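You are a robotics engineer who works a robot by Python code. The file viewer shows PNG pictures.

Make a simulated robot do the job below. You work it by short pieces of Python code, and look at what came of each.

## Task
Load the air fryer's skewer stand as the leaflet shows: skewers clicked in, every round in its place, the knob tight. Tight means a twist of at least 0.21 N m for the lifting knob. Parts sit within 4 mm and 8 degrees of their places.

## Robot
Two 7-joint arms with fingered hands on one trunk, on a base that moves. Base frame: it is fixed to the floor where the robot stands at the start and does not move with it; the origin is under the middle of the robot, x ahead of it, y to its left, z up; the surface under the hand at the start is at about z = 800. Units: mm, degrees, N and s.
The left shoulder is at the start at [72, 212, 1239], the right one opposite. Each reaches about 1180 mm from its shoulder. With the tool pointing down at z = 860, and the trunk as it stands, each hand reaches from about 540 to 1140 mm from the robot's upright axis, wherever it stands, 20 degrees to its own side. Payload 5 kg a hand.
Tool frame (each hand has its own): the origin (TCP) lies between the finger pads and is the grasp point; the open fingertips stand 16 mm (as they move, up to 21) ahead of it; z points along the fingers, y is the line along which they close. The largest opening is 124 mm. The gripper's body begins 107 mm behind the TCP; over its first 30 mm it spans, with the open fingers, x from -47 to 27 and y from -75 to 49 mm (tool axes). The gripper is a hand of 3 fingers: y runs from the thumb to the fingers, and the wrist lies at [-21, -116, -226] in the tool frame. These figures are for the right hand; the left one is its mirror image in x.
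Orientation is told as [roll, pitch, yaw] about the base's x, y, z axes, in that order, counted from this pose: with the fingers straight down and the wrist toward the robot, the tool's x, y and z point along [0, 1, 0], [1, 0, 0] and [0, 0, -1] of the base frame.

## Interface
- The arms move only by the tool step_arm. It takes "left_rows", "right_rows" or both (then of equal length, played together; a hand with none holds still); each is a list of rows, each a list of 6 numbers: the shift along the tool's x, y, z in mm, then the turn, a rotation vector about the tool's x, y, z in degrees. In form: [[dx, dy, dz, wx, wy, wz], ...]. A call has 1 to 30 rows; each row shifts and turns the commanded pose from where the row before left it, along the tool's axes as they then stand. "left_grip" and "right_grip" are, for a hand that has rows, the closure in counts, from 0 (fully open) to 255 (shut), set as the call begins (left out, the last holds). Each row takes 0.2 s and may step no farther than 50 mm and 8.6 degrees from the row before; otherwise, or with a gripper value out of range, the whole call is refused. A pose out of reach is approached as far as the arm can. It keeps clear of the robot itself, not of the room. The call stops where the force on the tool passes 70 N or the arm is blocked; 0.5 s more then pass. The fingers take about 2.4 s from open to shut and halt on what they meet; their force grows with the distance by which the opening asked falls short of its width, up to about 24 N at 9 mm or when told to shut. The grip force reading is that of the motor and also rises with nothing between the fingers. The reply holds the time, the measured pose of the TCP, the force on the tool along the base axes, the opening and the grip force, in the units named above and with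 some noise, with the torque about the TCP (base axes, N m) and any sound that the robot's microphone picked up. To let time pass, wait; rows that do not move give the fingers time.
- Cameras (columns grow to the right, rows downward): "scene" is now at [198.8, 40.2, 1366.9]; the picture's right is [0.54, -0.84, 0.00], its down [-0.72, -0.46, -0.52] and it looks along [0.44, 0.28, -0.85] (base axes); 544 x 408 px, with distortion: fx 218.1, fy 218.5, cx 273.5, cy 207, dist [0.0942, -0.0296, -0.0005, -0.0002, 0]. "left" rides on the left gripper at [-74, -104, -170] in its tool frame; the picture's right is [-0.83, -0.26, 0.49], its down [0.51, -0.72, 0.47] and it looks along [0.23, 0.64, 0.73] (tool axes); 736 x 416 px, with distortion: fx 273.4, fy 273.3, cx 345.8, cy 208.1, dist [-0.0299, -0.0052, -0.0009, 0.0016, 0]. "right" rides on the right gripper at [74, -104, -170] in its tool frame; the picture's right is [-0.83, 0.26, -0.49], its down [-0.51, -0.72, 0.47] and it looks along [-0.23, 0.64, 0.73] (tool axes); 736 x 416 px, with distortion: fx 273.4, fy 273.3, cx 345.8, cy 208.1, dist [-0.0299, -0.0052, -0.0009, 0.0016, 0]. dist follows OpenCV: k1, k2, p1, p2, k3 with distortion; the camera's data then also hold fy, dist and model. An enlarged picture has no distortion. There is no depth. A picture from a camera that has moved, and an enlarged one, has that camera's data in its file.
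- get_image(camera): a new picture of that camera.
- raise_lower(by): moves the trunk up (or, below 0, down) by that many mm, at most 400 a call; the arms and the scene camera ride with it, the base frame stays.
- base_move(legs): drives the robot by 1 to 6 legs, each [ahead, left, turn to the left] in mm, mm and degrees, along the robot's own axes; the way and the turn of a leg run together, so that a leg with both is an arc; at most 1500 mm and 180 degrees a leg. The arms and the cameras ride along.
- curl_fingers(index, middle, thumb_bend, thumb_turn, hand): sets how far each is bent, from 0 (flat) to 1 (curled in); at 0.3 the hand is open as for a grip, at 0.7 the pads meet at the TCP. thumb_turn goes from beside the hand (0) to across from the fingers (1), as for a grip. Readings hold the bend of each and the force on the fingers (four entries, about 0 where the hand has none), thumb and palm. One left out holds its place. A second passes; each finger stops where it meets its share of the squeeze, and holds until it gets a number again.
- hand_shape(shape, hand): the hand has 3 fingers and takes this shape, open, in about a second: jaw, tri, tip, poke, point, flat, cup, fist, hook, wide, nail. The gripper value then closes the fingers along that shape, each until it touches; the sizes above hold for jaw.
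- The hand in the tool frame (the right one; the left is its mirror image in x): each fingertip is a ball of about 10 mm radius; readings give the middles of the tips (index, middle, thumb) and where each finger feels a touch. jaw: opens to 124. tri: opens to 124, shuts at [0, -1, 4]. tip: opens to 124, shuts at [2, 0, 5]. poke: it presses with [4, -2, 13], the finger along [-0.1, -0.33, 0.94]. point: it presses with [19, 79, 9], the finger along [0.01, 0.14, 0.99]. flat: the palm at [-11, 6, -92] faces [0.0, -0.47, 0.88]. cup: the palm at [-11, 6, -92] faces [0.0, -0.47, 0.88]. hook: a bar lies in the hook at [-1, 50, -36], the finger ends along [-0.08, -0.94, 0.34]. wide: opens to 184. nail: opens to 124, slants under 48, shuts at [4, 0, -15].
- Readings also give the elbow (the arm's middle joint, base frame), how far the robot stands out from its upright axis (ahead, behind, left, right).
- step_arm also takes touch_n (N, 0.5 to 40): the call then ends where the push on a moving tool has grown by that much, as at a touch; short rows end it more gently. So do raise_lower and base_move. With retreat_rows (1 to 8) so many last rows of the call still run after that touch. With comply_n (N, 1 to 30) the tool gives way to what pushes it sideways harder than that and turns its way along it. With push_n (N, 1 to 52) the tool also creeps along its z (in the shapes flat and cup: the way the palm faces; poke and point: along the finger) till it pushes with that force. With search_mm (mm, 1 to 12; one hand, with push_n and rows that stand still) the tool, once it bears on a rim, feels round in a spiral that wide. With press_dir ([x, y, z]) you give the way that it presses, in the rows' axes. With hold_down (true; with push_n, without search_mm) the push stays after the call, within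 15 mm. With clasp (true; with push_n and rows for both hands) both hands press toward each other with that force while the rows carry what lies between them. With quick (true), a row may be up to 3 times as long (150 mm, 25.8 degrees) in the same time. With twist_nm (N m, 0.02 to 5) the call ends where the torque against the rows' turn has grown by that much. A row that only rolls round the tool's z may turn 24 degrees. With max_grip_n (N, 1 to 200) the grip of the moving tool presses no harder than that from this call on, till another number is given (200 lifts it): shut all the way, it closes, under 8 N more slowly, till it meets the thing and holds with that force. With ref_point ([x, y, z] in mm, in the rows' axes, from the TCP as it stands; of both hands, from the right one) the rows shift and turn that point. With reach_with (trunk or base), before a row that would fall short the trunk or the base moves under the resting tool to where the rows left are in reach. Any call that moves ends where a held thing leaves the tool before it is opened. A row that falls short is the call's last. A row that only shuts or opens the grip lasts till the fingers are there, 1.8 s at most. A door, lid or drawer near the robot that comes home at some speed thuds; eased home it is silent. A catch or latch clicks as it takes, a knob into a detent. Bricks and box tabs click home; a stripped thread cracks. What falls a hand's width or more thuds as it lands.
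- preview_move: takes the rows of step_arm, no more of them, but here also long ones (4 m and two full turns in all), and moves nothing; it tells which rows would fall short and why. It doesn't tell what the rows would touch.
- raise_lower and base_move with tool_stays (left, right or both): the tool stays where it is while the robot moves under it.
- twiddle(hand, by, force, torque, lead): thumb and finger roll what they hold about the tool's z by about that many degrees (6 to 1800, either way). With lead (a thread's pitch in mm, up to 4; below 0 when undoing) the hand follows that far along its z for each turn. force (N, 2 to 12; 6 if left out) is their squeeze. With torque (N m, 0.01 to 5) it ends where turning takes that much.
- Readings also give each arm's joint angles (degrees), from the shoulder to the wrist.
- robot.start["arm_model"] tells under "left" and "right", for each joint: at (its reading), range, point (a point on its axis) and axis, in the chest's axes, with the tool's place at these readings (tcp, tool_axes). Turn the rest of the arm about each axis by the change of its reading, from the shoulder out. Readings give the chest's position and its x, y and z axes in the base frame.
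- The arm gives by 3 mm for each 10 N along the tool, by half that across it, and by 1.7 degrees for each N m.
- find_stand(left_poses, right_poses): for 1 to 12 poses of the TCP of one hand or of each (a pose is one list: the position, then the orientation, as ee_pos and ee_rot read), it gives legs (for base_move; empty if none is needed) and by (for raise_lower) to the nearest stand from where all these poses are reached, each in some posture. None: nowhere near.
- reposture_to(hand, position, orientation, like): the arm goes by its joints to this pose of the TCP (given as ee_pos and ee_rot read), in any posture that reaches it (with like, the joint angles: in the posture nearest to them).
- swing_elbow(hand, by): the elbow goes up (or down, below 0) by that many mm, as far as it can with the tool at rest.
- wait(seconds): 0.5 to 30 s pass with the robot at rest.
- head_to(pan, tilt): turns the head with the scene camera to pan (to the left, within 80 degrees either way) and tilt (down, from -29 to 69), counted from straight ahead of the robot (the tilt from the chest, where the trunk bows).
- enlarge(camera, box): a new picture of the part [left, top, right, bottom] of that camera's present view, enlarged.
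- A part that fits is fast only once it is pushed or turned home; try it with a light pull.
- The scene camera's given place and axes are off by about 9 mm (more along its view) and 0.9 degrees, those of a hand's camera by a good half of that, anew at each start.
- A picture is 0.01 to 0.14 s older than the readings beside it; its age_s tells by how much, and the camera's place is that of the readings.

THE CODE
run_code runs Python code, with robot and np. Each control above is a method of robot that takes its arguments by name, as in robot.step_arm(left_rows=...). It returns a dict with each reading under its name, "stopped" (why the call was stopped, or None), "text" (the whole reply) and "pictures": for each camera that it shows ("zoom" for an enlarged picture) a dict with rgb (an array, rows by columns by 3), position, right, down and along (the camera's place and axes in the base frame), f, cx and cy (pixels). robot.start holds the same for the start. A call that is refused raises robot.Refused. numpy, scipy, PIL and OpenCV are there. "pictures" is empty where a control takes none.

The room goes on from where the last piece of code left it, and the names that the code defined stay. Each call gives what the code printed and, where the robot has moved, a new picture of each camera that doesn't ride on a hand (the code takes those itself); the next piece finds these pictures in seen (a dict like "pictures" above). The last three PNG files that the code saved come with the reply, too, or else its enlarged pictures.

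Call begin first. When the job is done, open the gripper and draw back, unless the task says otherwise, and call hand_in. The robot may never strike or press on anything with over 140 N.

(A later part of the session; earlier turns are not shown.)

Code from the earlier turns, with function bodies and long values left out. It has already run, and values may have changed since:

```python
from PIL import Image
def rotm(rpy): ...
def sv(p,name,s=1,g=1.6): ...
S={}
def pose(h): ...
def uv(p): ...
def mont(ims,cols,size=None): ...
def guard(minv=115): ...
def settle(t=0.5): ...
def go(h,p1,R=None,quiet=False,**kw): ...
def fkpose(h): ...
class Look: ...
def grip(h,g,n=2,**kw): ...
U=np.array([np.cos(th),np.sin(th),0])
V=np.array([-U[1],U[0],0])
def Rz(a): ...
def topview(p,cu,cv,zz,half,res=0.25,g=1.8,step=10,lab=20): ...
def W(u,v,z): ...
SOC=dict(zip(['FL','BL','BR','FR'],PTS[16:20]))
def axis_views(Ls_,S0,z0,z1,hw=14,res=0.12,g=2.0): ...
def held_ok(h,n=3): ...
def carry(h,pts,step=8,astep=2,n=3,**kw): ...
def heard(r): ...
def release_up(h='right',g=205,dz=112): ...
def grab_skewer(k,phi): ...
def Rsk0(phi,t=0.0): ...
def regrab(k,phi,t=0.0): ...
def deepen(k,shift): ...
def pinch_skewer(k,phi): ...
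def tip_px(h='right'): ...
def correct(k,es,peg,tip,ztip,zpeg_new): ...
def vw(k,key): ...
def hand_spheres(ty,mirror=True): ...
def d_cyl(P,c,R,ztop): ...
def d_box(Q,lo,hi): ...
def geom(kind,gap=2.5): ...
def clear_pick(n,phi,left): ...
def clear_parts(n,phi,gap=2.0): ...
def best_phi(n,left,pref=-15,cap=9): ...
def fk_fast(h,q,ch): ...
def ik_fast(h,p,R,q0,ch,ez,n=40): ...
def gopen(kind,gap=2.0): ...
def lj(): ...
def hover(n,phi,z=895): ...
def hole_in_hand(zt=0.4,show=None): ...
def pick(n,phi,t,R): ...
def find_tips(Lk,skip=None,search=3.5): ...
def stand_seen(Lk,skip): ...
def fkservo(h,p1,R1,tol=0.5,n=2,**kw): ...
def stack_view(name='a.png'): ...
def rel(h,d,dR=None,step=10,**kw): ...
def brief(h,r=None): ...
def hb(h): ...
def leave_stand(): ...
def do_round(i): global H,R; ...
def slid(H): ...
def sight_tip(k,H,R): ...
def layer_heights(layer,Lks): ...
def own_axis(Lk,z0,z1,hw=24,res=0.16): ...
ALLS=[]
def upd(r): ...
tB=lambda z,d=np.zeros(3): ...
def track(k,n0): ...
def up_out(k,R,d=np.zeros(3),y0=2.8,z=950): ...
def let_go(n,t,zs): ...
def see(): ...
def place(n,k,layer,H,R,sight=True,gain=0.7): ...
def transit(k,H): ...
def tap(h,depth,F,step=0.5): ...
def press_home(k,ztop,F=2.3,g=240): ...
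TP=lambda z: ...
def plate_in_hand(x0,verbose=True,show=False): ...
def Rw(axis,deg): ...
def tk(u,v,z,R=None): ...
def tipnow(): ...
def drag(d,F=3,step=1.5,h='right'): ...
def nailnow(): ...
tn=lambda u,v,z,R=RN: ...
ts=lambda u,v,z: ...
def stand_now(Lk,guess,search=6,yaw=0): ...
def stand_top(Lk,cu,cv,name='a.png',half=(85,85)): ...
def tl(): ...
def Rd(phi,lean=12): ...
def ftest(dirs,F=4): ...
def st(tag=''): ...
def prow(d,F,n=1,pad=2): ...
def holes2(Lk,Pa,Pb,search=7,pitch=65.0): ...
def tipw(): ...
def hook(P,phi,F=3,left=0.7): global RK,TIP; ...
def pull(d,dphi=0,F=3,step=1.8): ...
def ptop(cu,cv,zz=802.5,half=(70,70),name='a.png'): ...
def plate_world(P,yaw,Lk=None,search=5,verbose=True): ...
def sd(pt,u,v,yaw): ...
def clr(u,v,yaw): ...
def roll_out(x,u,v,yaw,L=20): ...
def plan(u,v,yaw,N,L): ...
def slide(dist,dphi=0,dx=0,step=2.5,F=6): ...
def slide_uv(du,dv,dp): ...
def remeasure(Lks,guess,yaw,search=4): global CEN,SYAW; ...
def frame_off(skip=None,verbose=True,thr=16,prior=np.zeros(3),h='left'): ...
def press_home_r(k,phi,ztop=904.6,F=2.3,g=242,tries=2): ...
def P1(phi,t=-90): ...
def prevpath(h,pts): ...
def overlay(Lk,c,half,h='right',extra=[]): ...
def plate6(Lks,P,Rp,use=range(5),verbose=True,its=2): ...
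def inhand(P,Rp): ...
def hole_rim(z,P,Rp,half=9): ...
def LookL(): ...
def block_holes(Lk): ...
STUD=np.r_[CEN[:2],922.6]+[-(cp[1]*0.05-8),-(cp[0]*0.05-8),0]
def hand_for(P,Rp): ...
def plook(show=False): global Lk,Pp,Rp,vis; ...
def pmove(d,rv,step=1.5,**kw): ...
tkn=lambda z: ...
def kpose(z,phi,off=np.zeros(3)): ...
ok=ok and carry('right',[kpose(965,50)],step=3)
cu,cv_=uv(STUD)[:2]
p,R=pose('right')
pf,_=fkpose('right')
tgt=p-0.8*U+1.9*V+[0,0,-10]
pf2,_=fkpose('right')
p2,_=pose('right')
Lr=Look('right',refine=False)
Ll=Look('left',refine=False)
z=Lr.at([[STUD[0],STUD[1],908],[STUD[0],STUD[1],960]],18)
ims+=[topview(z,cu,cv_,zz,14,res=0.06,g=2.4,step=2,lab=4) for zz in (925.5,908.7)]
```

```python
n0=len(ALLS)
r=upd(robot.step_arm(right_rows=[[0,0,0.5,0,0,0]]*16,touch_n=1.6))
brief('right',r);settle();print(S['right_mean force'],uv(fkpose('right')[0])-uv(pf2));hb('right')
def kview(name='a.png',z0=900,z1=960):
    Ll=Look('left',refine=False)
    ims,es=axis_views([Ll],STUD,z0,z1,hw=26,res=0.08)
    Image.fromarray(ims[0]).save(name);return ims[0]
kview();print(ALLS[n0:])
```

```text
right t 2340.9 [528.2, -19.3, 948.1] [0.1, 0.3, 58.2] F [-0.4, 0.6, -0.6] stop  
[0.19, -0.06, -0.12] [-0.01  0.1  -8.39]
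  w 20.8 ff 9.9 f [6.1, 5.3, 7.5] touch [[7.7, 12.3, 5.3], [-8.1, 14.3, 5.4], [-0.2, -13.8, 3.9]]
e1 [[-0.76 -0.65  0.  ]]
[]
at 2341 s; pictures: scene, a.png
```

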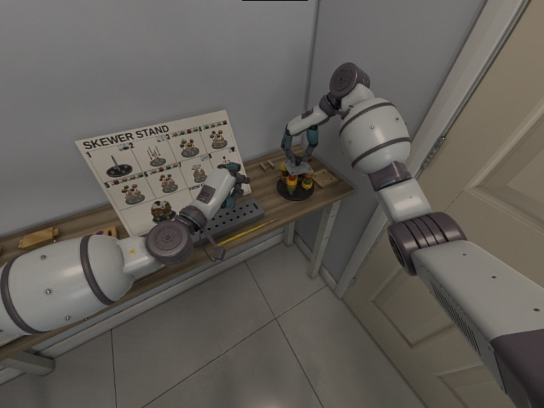

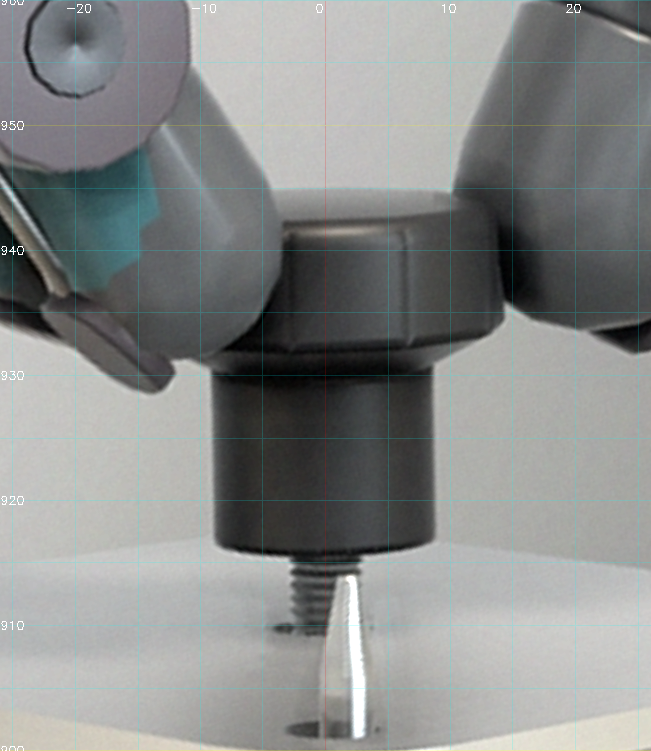

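```python
r=upd(robot.step_arm(right_rows=[[0,0,0.4,0,0,0]]*14,touch_n=1.6))
brief('right',r);settle();print(S['right_mean force'],uv(fkpose('right')[0])-uv(pf2));hb('right')
kview();print(ALLS[n0:])
```

```text
right t 2343.6 [526.8, -21.2, 943.8] [0.2, 0.4, 58.0] F [0.7, -1.8, 0.8] stop stopped in row 8 (right hand): the force on the tool changed by as muc 
[0.79, -1.86, 0.94] [ -0.06  -0.44 -11.8 ]
  w 20.0 ff 10.2 f [5.1, 4.7, 7.6] touch [[6.9, 11.3, 6.3], [-8.0, 14.0, 5.2], [-0.4, -13.3, 4.6]]
e1 [[-0.76 -0.65  0.  ]]
[]
at 2344 s; pictures: scene, a.png
```

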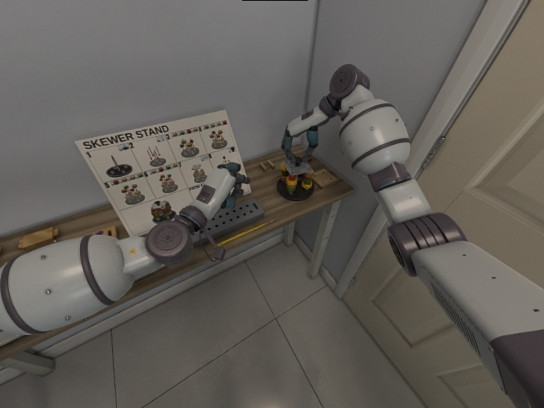

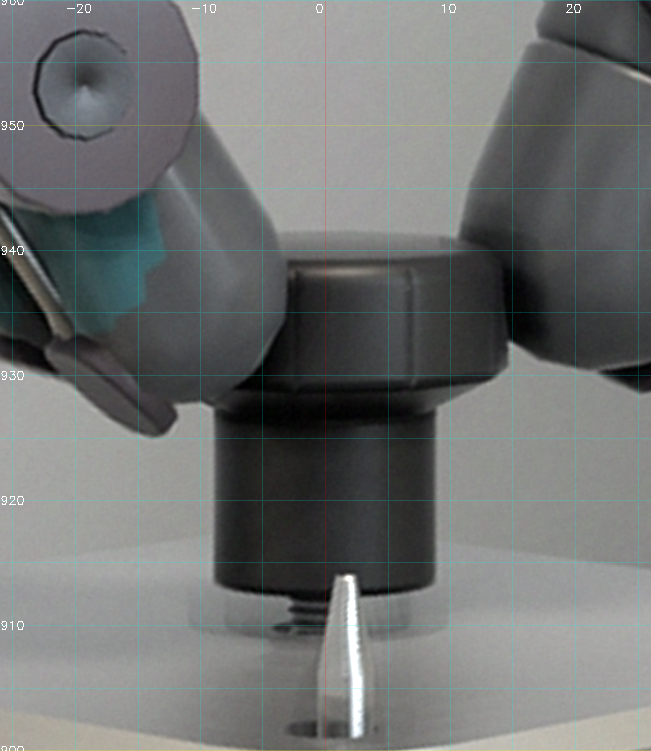

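```python
def circum(T):
    T=np.array(T)[:,:2];A=2*(T[1:]-T[0]);b=(T[1:]**2).sum(1)-(T[0]**2).sum();c=np.linalg.solve(A,b);return c,np.linalg.norm(T[0]-c)
print(S['right_fingertips'],circum(S['right_fingertips']))
def phi_r(): return S['right_ee_rot'][2]-8.25
def kturn(deg,step=5,push=2.5,tw=0.12,g=0.15):
    c,_=circum(S['right_fingertips']);p,R=pose('right')
    F=np.array(S['right_mean force'],float);Ft=R.T@F
    n=int(np.ceil(abs(deg)/step));corr=np.clip(Ft[:2]*g,-0.6,0.6)
    rows=[[0,0,0,0,0,deg/n] for i in range(n)]
    rows[0][0]=float(corr[0]);rows[0][1]=float(corr[1])
    kw=dict(push_n=push) if push else {}
    if tw: kw['twist_nm']=tw
    r=upd(robot.step_arm(right_rows=rows+[[0]*6]*2,ref_point=[float(c[0]),float(c[1]),0],**kw))
    pf,Rf=fkpose('right')
    print('  phi %.1f'%phi_r(),'axis',uv(pf+Rf@np.r_[c,0]),'F',S['right_mean force'],'T',S['right_wrist_torque'],'w',S['right_grip_width'],(r['stopped'] or '')[:90],heard(r))
    return r
r=kturn(20)
print(r['text'][:1500])
kview()
```

```text
[[12.3, 18.2, 5.5], [-12.7, 20.3, 4.2], [0.5, -22.0, 3.4]] (array([-1.78,  0.5 ]), np.float64(22.61436219128184))
  phi 30.4 axis [121.8  204.66 144.5 ] F [0.07, -1.23, 1.99] T [0.0, 0.01, 0.06] w 22.6  []
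t: 2345.7
left_ee_pos: [433.3, 202.0, 984.6]
left_ee_rot: [-0.5, -61.9, -49.5]
left_wrist_force: [0.3, -0.2, -0.6]
left_mean force: [0.03, 0.15, 0.09]
left_wrist_torque: [-0.02, 0.0, 0.04]
left_grip_width: 0.0
left_finger_force: 0.1
left_shape: poke
left_bend: [0.71, 0.93, 1.0, 1.0]
left_finger forces: [0.1, 0.0, 0.0, 0.1, 0.0, 0.1]
left_fingertips: [[-4.1, 0.6, 4.3], [12.6, -4.7, -57.0], [-8.2, -3.6, -50.0]]
left_joint angles: [72.3, 54.9, -72.6, 123.5, -52.7, -35.0, 109.4]
left_elbow: [201.4, 842.0, 1033.6]
right_ee_pos: [528.5, -20.4, 943.2]
right_ee_rot: [0.0, 0.1, 38.6]
right_wrist_force: [-0.1, -2.7, 2.6]
right_mean force: [0.07, -1.23, 1.99]
right_wrist_torque: [0.0, 0.01, 0.06]
right_grip_width: 22.6
right_finger_force: 9.9
right_shape: tri
right_bend: [0.65, 0.64, 0.63, 1.0]
right_finger forces: [3.9, 4.7, 0.0, 0.1, 8.3, 0.0]
right_fingertips: [[12.8, 17.7, 4.6], [-12.7, 20.3, 4.2], [0.5, -22.0, 3.4]]
right_touch: [[7.9, 12.4, 4.8], [-8.1, 13.8, 5.2], [-0.2, -13.3, 4.1]]
right_joint angles: [75.4, 18.1, -18.6, 81.1, 52.8, -91.6, -31.7]
right_elbow: [62.2, -91.2, 958.9]
right joints allow a turn about the tool's z of: [150.0, -140.0]
trunk travel left (down, up): [-433.0, 130.0]
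robot x, y, heading: [-254.0, 373.1, -17.2]
stands out: [919.0, 260.0, 667.0, 433.0]
chest position: [-201.0, 355.5, 1247.5]
chest axes: [[0.8497, -0.263, -0.457], [0.2958, 0.9552, 0.0001], [0.4365, -0.1353, 0.8894]]
head pan, tilt: [-5.1, 46.9]
e1 [[-0.76 -0.65  0.  ]]
at 2346 s; pictures: scene, a.png
```

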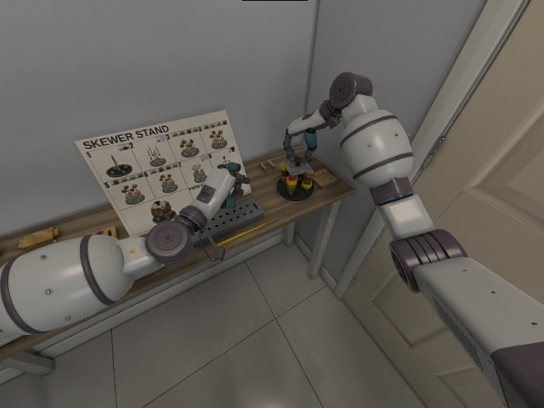

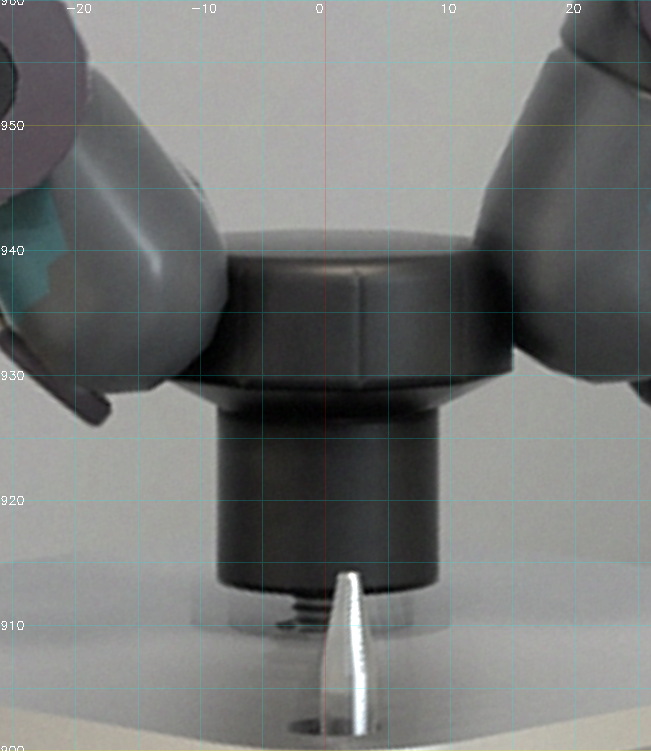

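```python
KAX=np.array([-1.2,1.0])
def kturn(deg,step=5,push=2.5,tw=0.15,g=0.15,c=None,v=True):
    c=KAX if c is None else c;p,R=pose('right')
    F=np.array(S['right_mean force'],float);Ft=R.T@F
    n=int(np.ceil(abs(deg)/step));corr=np.clip(Ft[:2]*g,-0.6,0.6)
    rows=[[0,0,0,0,0,deg/n] for i in range(n)]
    rows[0][0]=float(corr[0]);rows[0][1]=float(corr[1])
    kw=dict(push_n=push) if push else {}
    if tw: kw['twist_nm']=tw
    r=upd(robot.step_arm(right_rows=rows+[[0]*6]*3,ref_point=[float(c[0]),float(c[1]),0],**kw))
    pf,Rf=fkpose('right')
    if v or r['stopped'] or heard(r): print('  phi %.1f'%phi_r(),'axis',uv(pf+Rf@np.r_[c,0]),'F',S['right_mean force'],'T',S['right_wrist_torque'],'w',S['right_grip_width'],(r['stopped'] or '')[:90],heard(r))
    return r
for i in range(5):
    r=kturn(20)
    if r['stopped'] or heard(r) or np.hypot(*S['right_mean force'][:2])>4: break
print(uv(S['right_elbow']),S['right_joint angles'])
kview();print(ALLS[n0:])
```

```text
phi 10.1 axis [121.54 205.37 144.67] F [-0.53, -1.82, 1.89] T [0.02, -0.05, 0.0] w 22.5  []
  phi -9.9 axis [120.91 204.87 144.01] F [0.05, -2.39, 2.46] T [-0.05, -0.02, 0.04] w 22.1  []
  phi -29.9 axis [122.44 205.47 145.59] F [-1.23, -1.01, 2.53] T [-0.03, 0.0, 0.06] w 21.6  []
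  phi -50.2 axis [122.17 206.07 145.12] F [-0.99, 0.91, 1.99] T [0.0, 0.0, 0.02] w 22.9  []
  phi -70.0 axis [121.95 205.   144.76] F [-0.14, 0.56, 2.61] T [0.04, -0.01, 0.01] w 22.3  []
[-306.73  304.87  128.  ] [72.1, 4.8, -22.3, 88.4, -14.3, -110.3, 53.6]
e1 [[-0.76 -0.65  0.  ]]
[]
at 2354 s; pictures: scene, a.png
```

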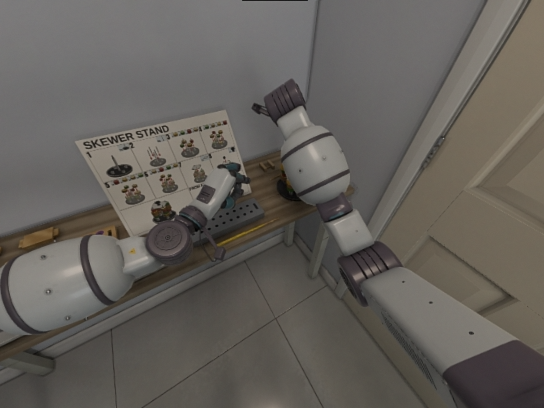

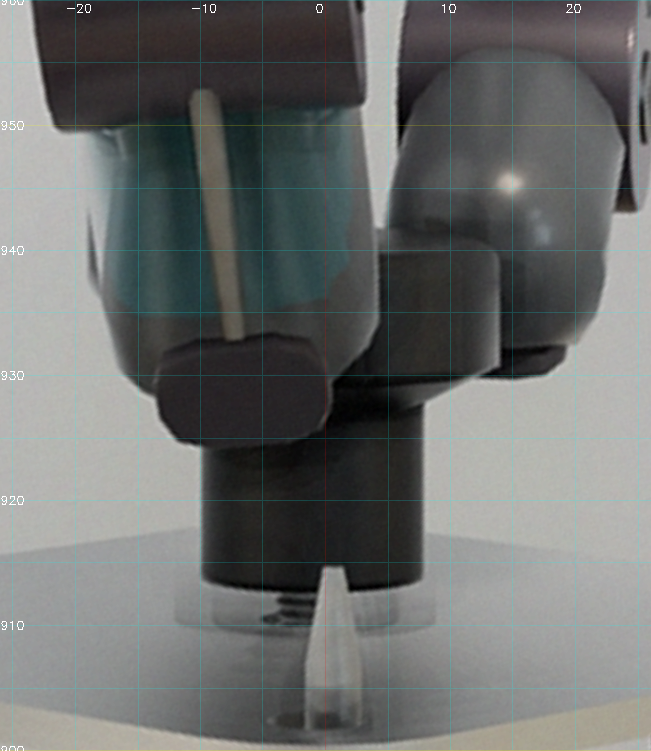

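```python
print({k:round(float(np.linalg.norm((np.array(SOC[k])-STUD)[:2])),1) for k in SOC})
AX=W(121.8,205.2,0)
def kback(z,phi=50,g=186,fg=10):
    grip('right',g,n=3)
    ph0=phi_r();n=int(np.ceil(abs(phi-ph0)/40))
    for ph in np.linspace(ph0,phi,n+1)[1:]:
        R=rotm([0,0,8.25+ph]);r=go('right',np.r_[AX[:2],z]-R@np.r_[KAX,0],R,step=5,astep=7,quiet=True)
        if r['stopped']: print('STOP',r['stopped']);return False
    guard(135)
    t=S['last'].get('right_touch')
    grip('right',255,n=4,max_grip_n=fg);settle()
    print(' regrip z',S['right_ee_pos'][2],'F',S['right_mean force'],'pre-touch',t);hb('right');return held_ok('right')
ok=kback(940.5)
kview();print(ALLS[n0:])
```

```text
{'FL': 46.3, 'BL': 45.9, 'BR': 45.7, 'FR': 46.2}
 regrip z 940.0 F [-0.88, -0.33, 0.18] pre-touch None
  w 24.3 ff 7.2 f [1.6, 2.0, 4.6] touch [[7.2, 13.1, 5.6], [-9.6, 13.3, 4.9], [-0.6, -12.7, 3.6]]
e1 [[-0.76 -0.65  0.  ]]
[]
at 2364 s; pictures: scene, a.png
```

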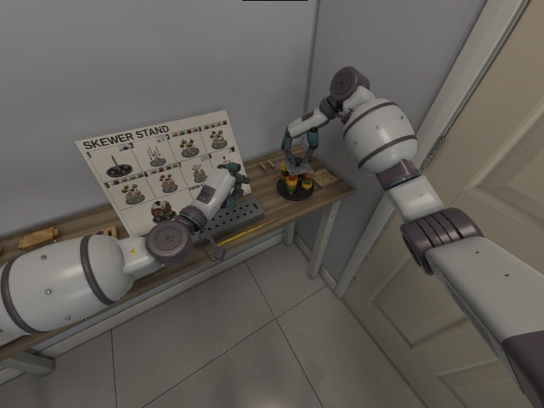

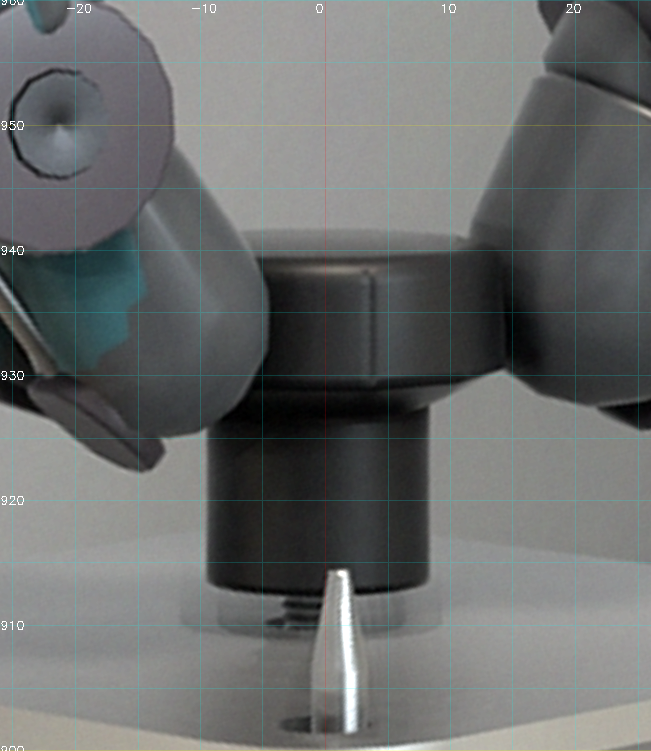

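```python
def stroke(total=120,ch=30,tw=0.13):
    for i in range(int(total/ch)):
        r=kturn(ch,tw=tw,v=False)
        Fm=S['right_mean force']
        if r['stopped'] or heard(r) or np.hypot(*Fm[:2])>4.5: print('broke',Fm);return False
    pf,Rf=fkpose('right');print('  end phi %.1f'%phi_r(),'axis',uv(pf+Rf@np.r_[KAX,0]),'F',S['right_mean force'],'T',S['right_wrist_torque'])
    return True
ims=[];TURN=120
for k in range(2):
    if not stroke(): break
    TURN+=120
    if not kback(940.2-0.33*k): break
    ims.append(kview(z0=900,z1=945))
Image.fromarray(mont(ims,2)).save('a.png');print(TURN,ALLS[n0:])
```

```text
end phi -70.0 axis [122.01 207.35 141.18] F [0.73, 1.25, 2.28] T [-0.01, 0.01, 0.04]
 regrip z 940.4 F [0.11, 1.57, 0.09] pre-touch None
  w 22.9 ff 10.1 f [4.1, 3.9, 6.9] touch [[7.7, 11.5, 4.7], [-8.4, 13.1, 5.5], [0.4, -14.5, 3.9]]
e1 [[-0.76 -0.65  0.  ]]
  end phi -70.2 axis [122.74 204.64 140.93] F [0.78, -0.75, 2.91] T [0.0, 0.0, 0.0]
 regrip z 939.4 F [0.94, 1.65, -0.02] pre-touch None
  w 21.5 ff 6.8 f [4.2, 4.7, 6.5] touch [[6.5, 13.8, 5.8], [-8.5, 14.1, 6.6], [-0.9, -12.2, 4.1]]
e1 [[-0.76 -0.65  0.  ]]
360 []
at 2398 s; pictures: scene, a.png
```

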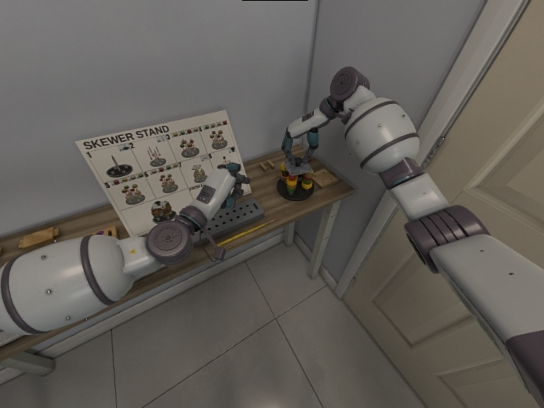

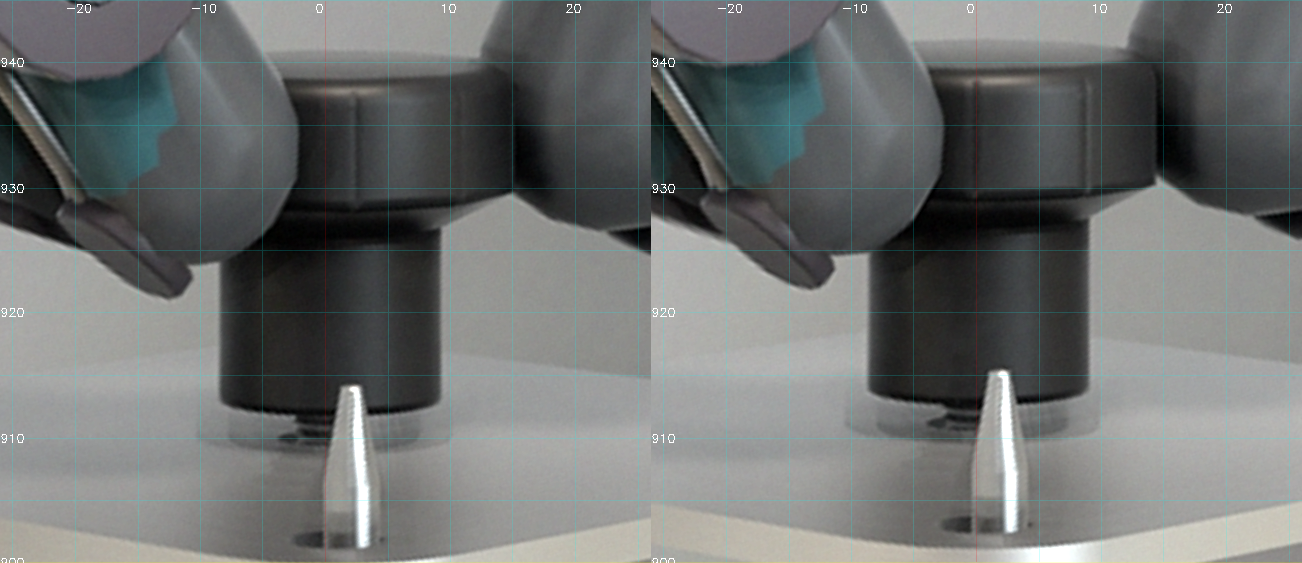

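```python
ims=[]
for k in range(5):
    if not stroke(): break
    TURN+=120
    if not kback(940.6-TURN/360): break
    if k in (1,4): ims.append(kview(z0=900,z1=945))
if not ims: ims.append(kview(z0=900,z1=945))
Image.fromarray(mont(ims,2)).save('a.png');print(TURN,ALLS[n0:])
```

```text
end phi -69.8 axis [122.54 205.48 141.25] F [0.51, 0.42, 2.73] T [0.01, 0.0, 0.03]
 regrip z 939.2 F [0.89, 1.15, -0.15] pre-touch None
  w 22.1 ff 8.2 f [2.9, 4.3, 6.4] touch [[9.3, 12.1, 5.3], [-9.1, 15.8, 6.0], [0.4, -13.5, 4.3]]
  end phi -70.2 axis [122.18 207.64 140.09] F [1.77, 0.35, 2.36] T [-0.01, 0.0, 0.03]
 regrip z 937.9 F [0.81, 1.52, -0.1] pre-touch None
  w 24.3 ff 7.6 f [2.3, 4.1, 4.4] touch [[7.8, 13.7, 5.2], [-8.0, 14.2, 5.3], [0.8, -13.2, 4.1]]
e1 [[-0.76 -0.65  0.  ]]
  end phi -69.7 axis [120.95 205.6  138.12] F [-2.8, 0.62, 2.33] T [0.04, 0.01, 0.02]
 regrip z 937.0 F [-0.04, 1.59, 0.17] pre-touch None
  w 21.5 ff 7.1 f [4.0, 3.8, 5.3] touch [[6.6, 12.6, 6.8], [-8.2, 15.9, 5.1], [0.0, -11.8, 4.3]]
broke [4.8, 2.66, 2.72]
720 []
at 2456 s; pictures: scene, a.png
```

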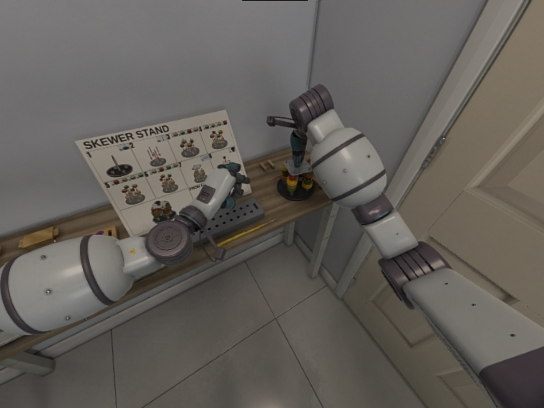

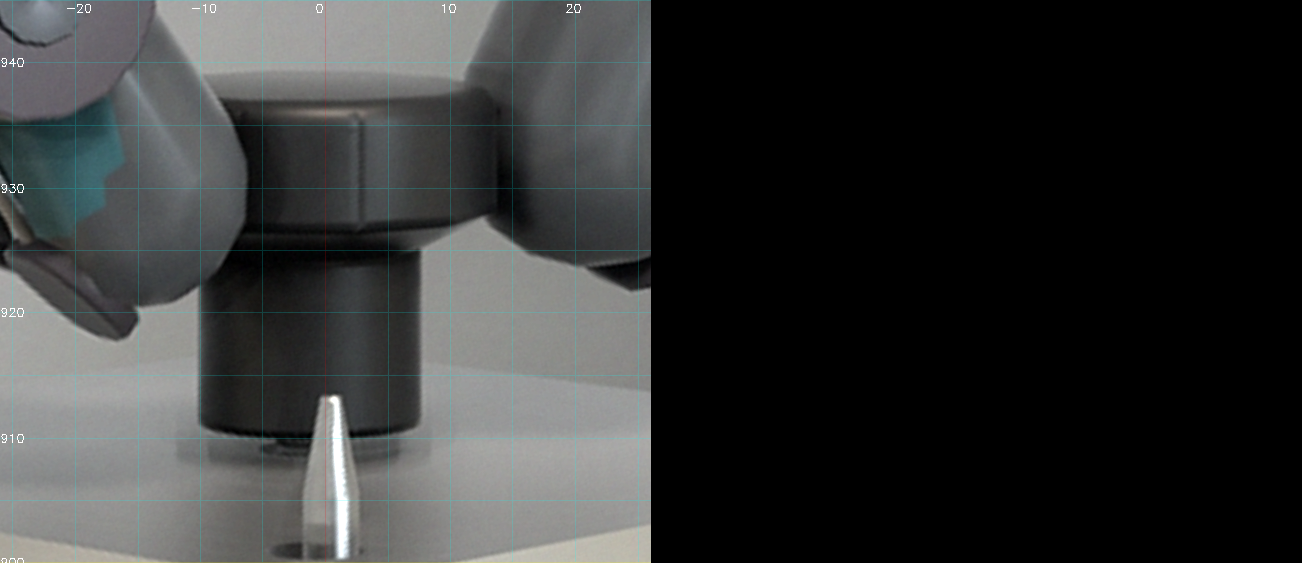

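```python
print(phi_r());TURN+=int(50-phi_r())
AX=W(122.0,205.9,0)
ok=kback(938.3,phi=45)
ims=[kview(z0=900,z1=945)]
def stroke(total=100,ch=20,tw=0.12):
    global TURN
    for i in range(int(total/ch)):
        ph=phi_r();r=kturn(ch,tw=tw,v=False);TURN+=ph-phi_r()
        Fm=S['right_mean force']
        if r['stopped'] or heard(r) or np.hypot(*Fm[:2])>5.5 or S['right_wrist_torque'][2]>0.12: print('broke',Fm,S['right_wrist_torque'],phi_r());return False
    pf,Rf=fkpose('right');print('  end phi %.1f'%phi_r(),'axis',uv(pf+Rf@np.r_[KAX,0]),'F',S['right_mean force'],'T',S['right_wrist_torque'])
    return True
for k in range(3):
    if not stroke(): break
    if not kback(940.6-TURN/360,phi=45): break
ims.append(kview(z0=900,z1=945))
Image.fromarray(mont(ims,2)).save('a.png');print(TURN,ALLS[n0:])
```

```text
-39.95
 regrip z 939.8 F [-0.13, 0.94, -0.27] pre-touch None
  w 21.0 ff 7.2 f [3.1, 4.8, 6.5] touch [[7.2, 10.1, 4.8], [-9.6, 12.3, 4.7], [-1.1, -13.6, 4.4]]
e1 [[-0.76 -0.65  0.  ]]
  end phi -55.4 axis [123.32 206.21 139.51] F [3.28, -0.88, 2.92] T [-0.04, -0.03, 0.01]
 regrip z 937.9 F [-0.11, 0.44, -0.2] pre-touch None
  w 21.7 ff 8.7 f [3.0, 4.6, 6.5] touch [[8.6, 12.5, 5.8], [-8.5, 14.2, 6.5], [0.5, -12.9, 3.6]]
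  end phi -55.4 axis [121.82 205.98 138.6 ] F [0.57, 0.67, 2.42] T [0.0, -0.01, 0.04]
 regrip z 938.4 F [0.31, 0.11, -0.17] pre-touch None
  w 22.8 ff 7.4 f [2.5, 3.3, 5.3] touch [[7.4, 12.6, 4.3], [-8.5, 14.6, 5.0], [-1.5, -13.3, 3.7]]
  end phi -54.9 axis [122.12 206.38 138.5 ] F [1.96, 1.53, 2.5] T [0.05, 0.02, -0.01]
 regrip z 936.6 F [0.52, 0.92, 0.03] pre-touch None
  w 22.5 ff 7.1 f [3.7, 2.9, 5.3] touch [[8.8, 12.2, 5.7], [-8.9, 14.3, 4.7], [0.0, -13.4, 4.8]]
e1 [[-0.76 -0.65  0.  ]]
1108.2999999999997 []
at 2513 s; pictures: scene, a.png
```

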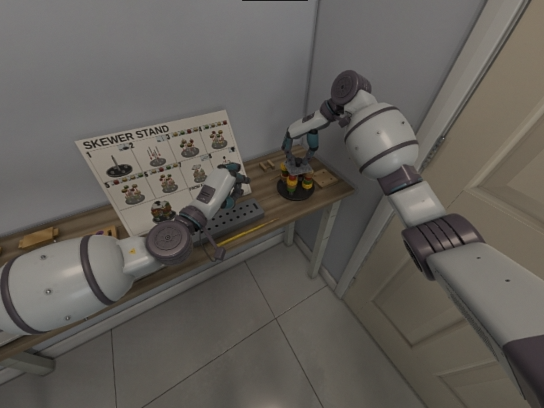

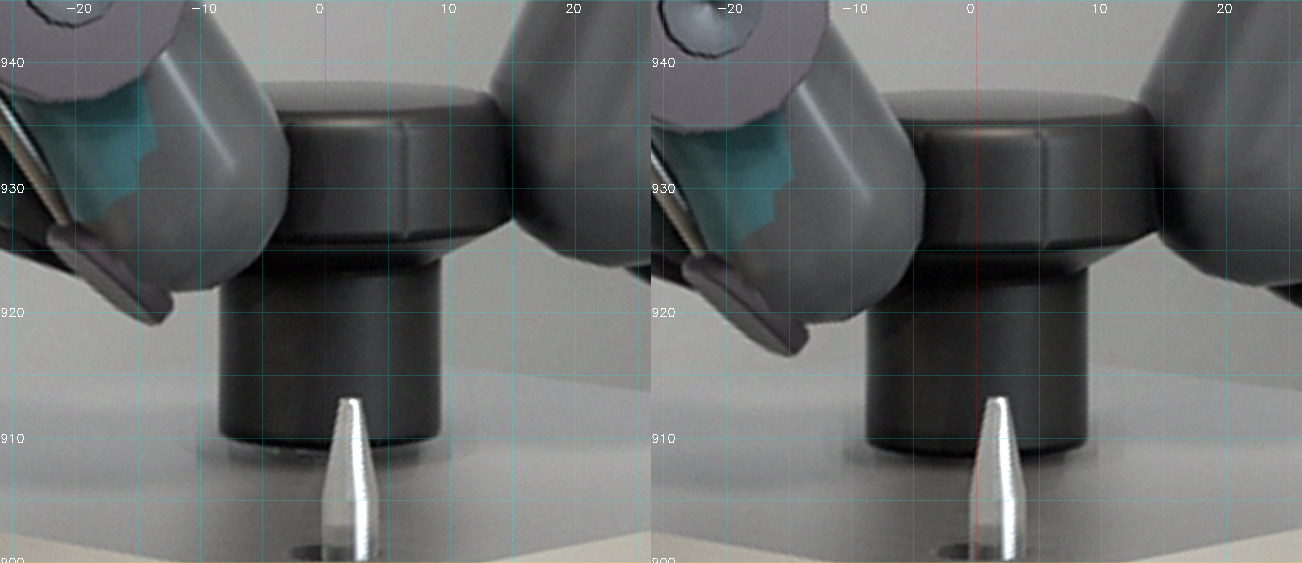

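```python
for k in range(4):
    if not stroke(tw=0.1): break
    if not kback(940.6-TURN/360,phi=45): break
kview(z0=900,z1=945);print(TURN,ALLS[n0:]);hb('right')
```

```text
end phi -54.9 axis [121.54 206.01 137.67] F [0.69, 0.54, 2.28] T [0.02, -0.02, 0.04]
 regrip z 935.5 F [-0.91, 0.1, -0.33] pre-touch None
  w 21.7 ff 7.1 f [3.1, 2.0, 5.6] touch [[6.6, 10.5, 5.0], [-9.2, 12.0, 4.4], [-1.2, -15.5, 4.6]]
  end phi -54.9 axis [122.79 206.97 138.28] F [0.0, -2.09, 2.27] T [-0.04, 0.03, -0.01]
 regrip z 939.2 F [-0.35, 0.17, 0.56] pre-touch None
  w 18.8 ff 6.5 f [3.3, 3.8, 7.4] touch [[8.2, 10.6, 5.4], [-7.8, 13.1, 6.2], [-0.6, -14.5, 4.7]]
  end phi -55.1 axis [121.44 206.24 140.44] F [-0.47, -1.88, 2.3] T [0.02, -0.01, 0.06]
 regrip z 938.1 F [-0.53, 1.14, 0.35] pre-touch None
  w 19.1 ff 7.2 f [3.4, 3.5, 6.2] touch [[7.0, 10.2, 5.9], [-8.6, 11.5, 5.5], [-1.4, -15.8, 4.2]]
  end phi -54.6 axis [123.73 205.86 138.22] F [4.31, -0.71, 2.31] T [-0.03, -0.01, 0.12]
 regrip z 938.7 F [0.49, 1.54, 0.13] pre-touch None
  w 20.2 ff 7.0 f [2.9, 3.7, 5.3] touch [[6.6, 10.6, 5.6], [-8.6, 13.4, 6.7], [-2.3, -13.8, 3.2]]
e1 [[-0.76 -0.65  0.  ]]
1508.1999999999996 []
  w 20.2 ff 7.0 f [2.9, 3.7, 5.3] touch [[6.6, 10.6, 5.6], [-8.6, 13.4, 6.7], [-2.3, -13.8, 3.2]]
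at 2578 s; pictures: scene, a.png
```

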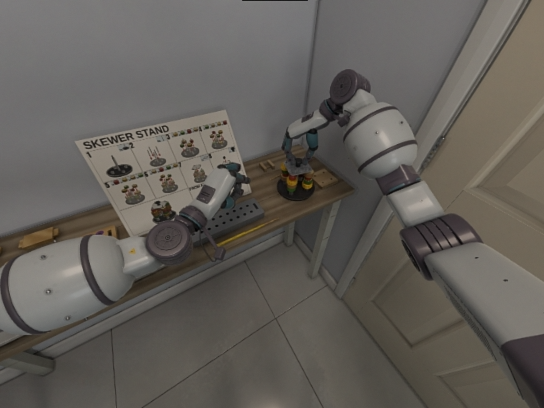

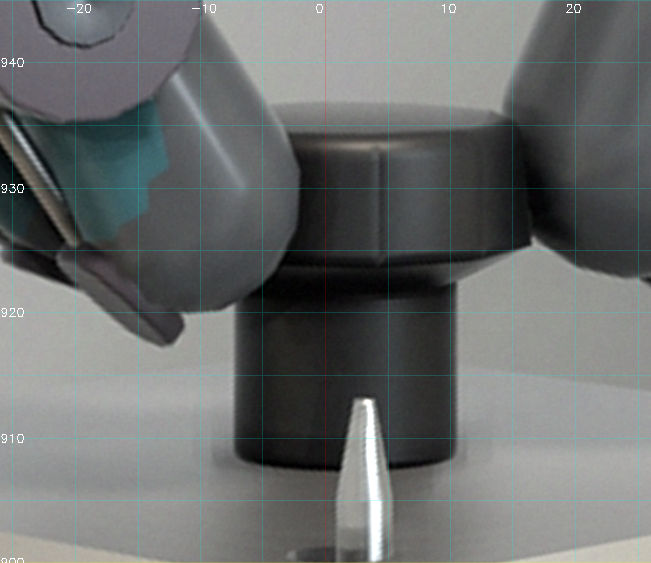

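```python
def tq(n=8):
    T=[];F=[]
    for i in range(n):
        r=upd(robot.step_arm(right_rows=[[0]*6]));T.append(r['right_wrist_torque']);F.append(r['right_wrist_force'])
    return np.mean(T,0),np.mean(F,0),np.std(T,0)
grip('right',186,n=3)
AX=W(122.3,205.9,0)
R=rotm([0,0,8.25+30]);go('right',np.r_[AX[:2],935.3]-R@np.r_[KAX,0],R,step=2,astep=4)
settle();T0,F0,sd=tq(10);print('base',T0.round(3),F0.round(2),sd.round(3));hb('right')
grip('right',255,n=6,max_grip_n=200);settle();hb('right');print(S['right_mean force'],S['right_ee_pos'])
T1,F1,sd=tq(6);print((T1-T0).round(3),(F1-F0).round(2))
kview(z0=900,z1=945);print(ALLS[n0:])
```

```text
right t 2580.8 [529.3, -20.0, 933.9] [-0.5, 0.0, 38.5] F [0.3, -0.2, -0.3] stop  
base [0.   0.01 0.  ] [ 0.36 -0.29 -0.26] [0.02 0.01 0.01]
  w 33.7 ff 0.1 f [0.1, 0.1, 0.1] touch None
  w 18.2 ff 16.9 f [8.5, 11.0, 16.8] touch [[7.7, 11.2, 6.0], [-7.8, 11.9, 6.2], [-0.5, -14.4, 3.5]]
[-0.45, -0.11, 0.28] [529.2, -20.1, 933.5]
[ 0.01 -0.03  0.02] [-0.29  0.24  0.29]
e1 [[-0.76 -0.65  0.  ]]
[]
at 2589 s; pictures: scene, a.png
```

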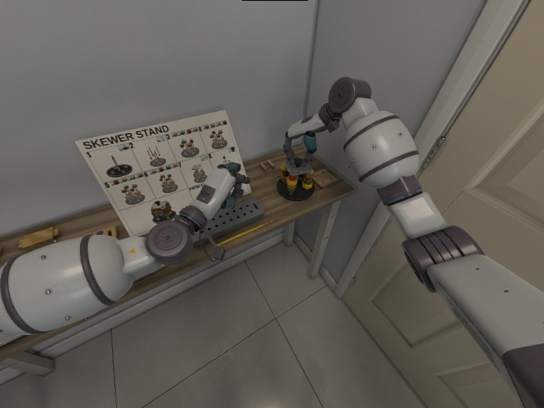

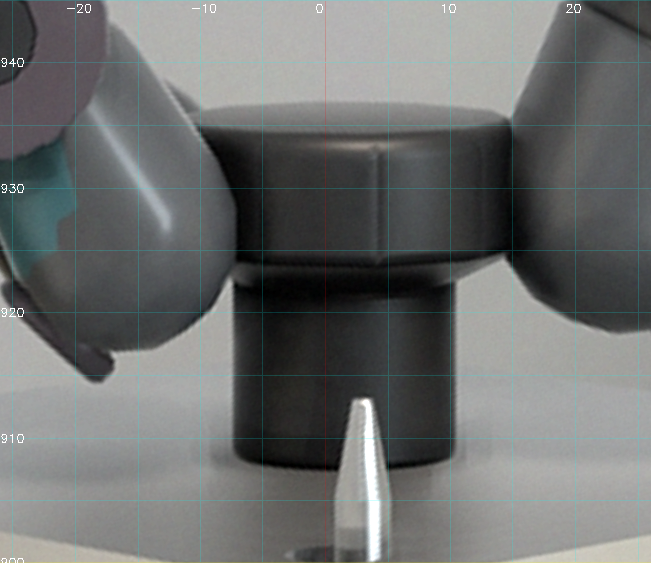

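```python
ims=[]
def tstep(deg=5,push=4):
    r=kturn(deg,step=2.5,push=push,tw=None,v=False,g=0.1)
    T=[S['right_wrist_torque']]
    kw=dict(push_n=push) if push else {}
    for i in range(4):
        r2=upd(robot.step_arm(right_rows=[[0]*6],**kw));T.append(r2['right_wrist_torque'])
    T=np.mean(T,0)-T0
    print('phi %.1f'%phi_r(),'Tz %.3f'%T[2],T[:2].round(2),'F',S['right_mean force'],'w',S['right_grip_width'],'ff',S['right_finger_force'],'z',S['right_ee_pos'][2],ALLS[n0:])
    return T[2]
for i in range(8):
    t=tstep()
    if i%2==1 or t>0.24: ims.append(kview(z0=900,z1=940))
    if t>0.24 or ALLS[n0:]: break
Image.fromarray(mont(ims,2)).save('a.png');hb('right')
```

```text
phi 25.5 Tz 0.151 [ 0.   -0.03] F [-0.06, 0.26, 5.07] w 17.1 ff 24.2 z 934.7 []
phi 20.6 Tz 0.191 [-0.02 -0.01] F [0.28, -0.42, 3.86] w 17.5 ff 23.5 z 932.9 []
e1 [[-0.76 -0.65  0.  ]]
phi 15.8 Tz 0.211 [-0.01 -0.01] F [0.21, -1.25, 4.37] w 17.5 ff 23.5 z 932.9 []
phi 10.8 Tz 0.231 [-0.02 -0.02] F [0.59, -0.48, 3.95] w 17.5 ff 23.8 z 932.8 []
e1 [[-0.76 -0.65  0.  ]]
  phi 5.4 axis [122.63 205.16 135.09] F [-0.44, -1.6, 3.46] T [0.0, -0.01, 0.27] w 17.5  ['heard: pop']
phi 5.3 Tz 0.243 [-0.01 -0.03] F [-0.44, -1.6, 3.46] w 17.5 ff 23.7 z 932.9 [(2601.8, 'heard: pop', [432.8, 201.5, 984.9])]
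e1 [[-0.76 -0.65  0.  ]]
  w 17.5 ff 23.7 f [12.7, 13.0, 23.7] touch [[7.9, 11.7, 4.4], [-9.5, 11.8, 5.7], [0.7, -14.6, 3.7]]
at 2604 s; pictures: scene, a.png
```

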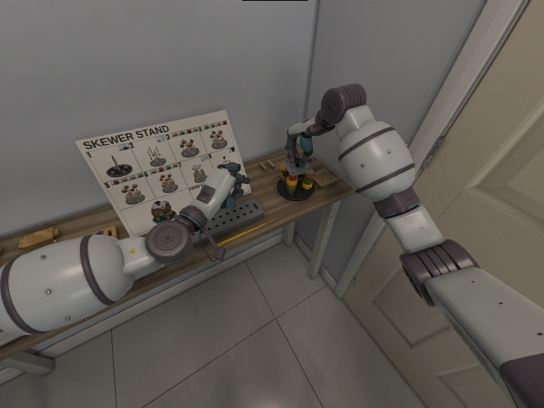

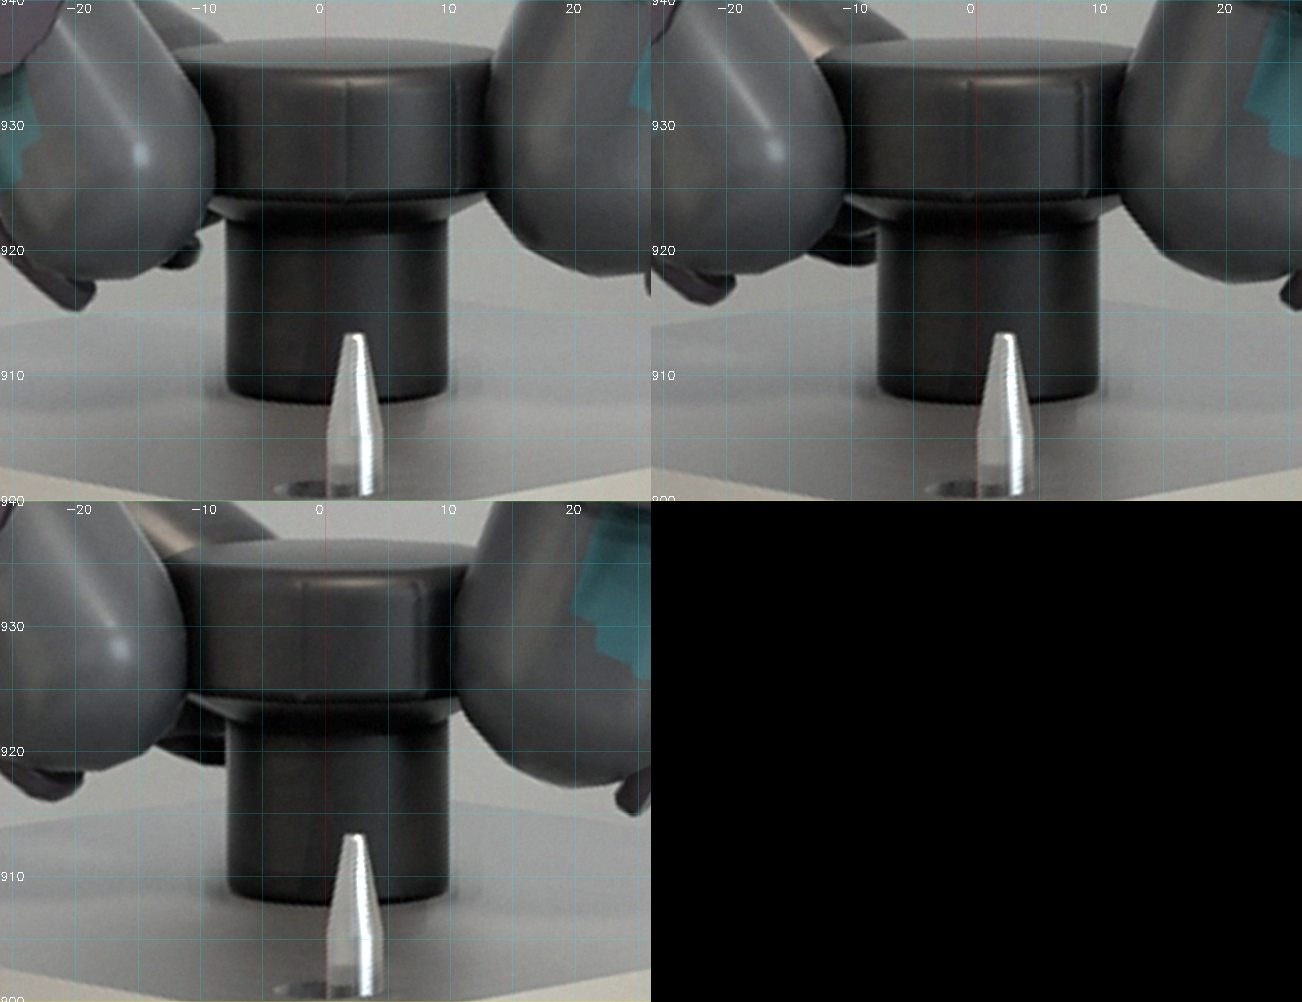

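```python
n1=len(ALLS)
grip('right',186,n=4);settle();hb('right')
rel('right',[0,0,45],step=6)
print(ALLS[n1:])
p,R=pose('right')
go('right',p+U*30-V*50,R,step=10)
settle()
Lr=Look('right',refine=False);Ll=Look('left',refine=False)
sv(Lr.full,'b.png',1.5)
z=Lr.at([np.r_[SOC[k][:2],909] for k in SOC],18)
Image.fromarray(topview(z,cu,cv_,908.7,58,res=0.12,g=1.2)).save('a.png')
zl=Ll.at([np.r_[SOC[k][:2],zz] for k in SOC for zz in (800,925)],20)
sv(zl,'c.png',1.8,1.6)
```

```text
w 33.3 ff 0.0 f [0.0, 0.0, 0.0] touch None
  right t 2608.0 [529.7, -18.7, 976.9] [0.1, -0.1, 13.3] F [0.2, 0.0, 0.9] stop  
[]
  right t 2609.7 [565.6, -62.7, 977.4] [0.2, 0.0, 13.3] F [-0.2, 0.1, -0.3] stop
at 2610 s; pictures: scene, b.png, a.png, c.png
```

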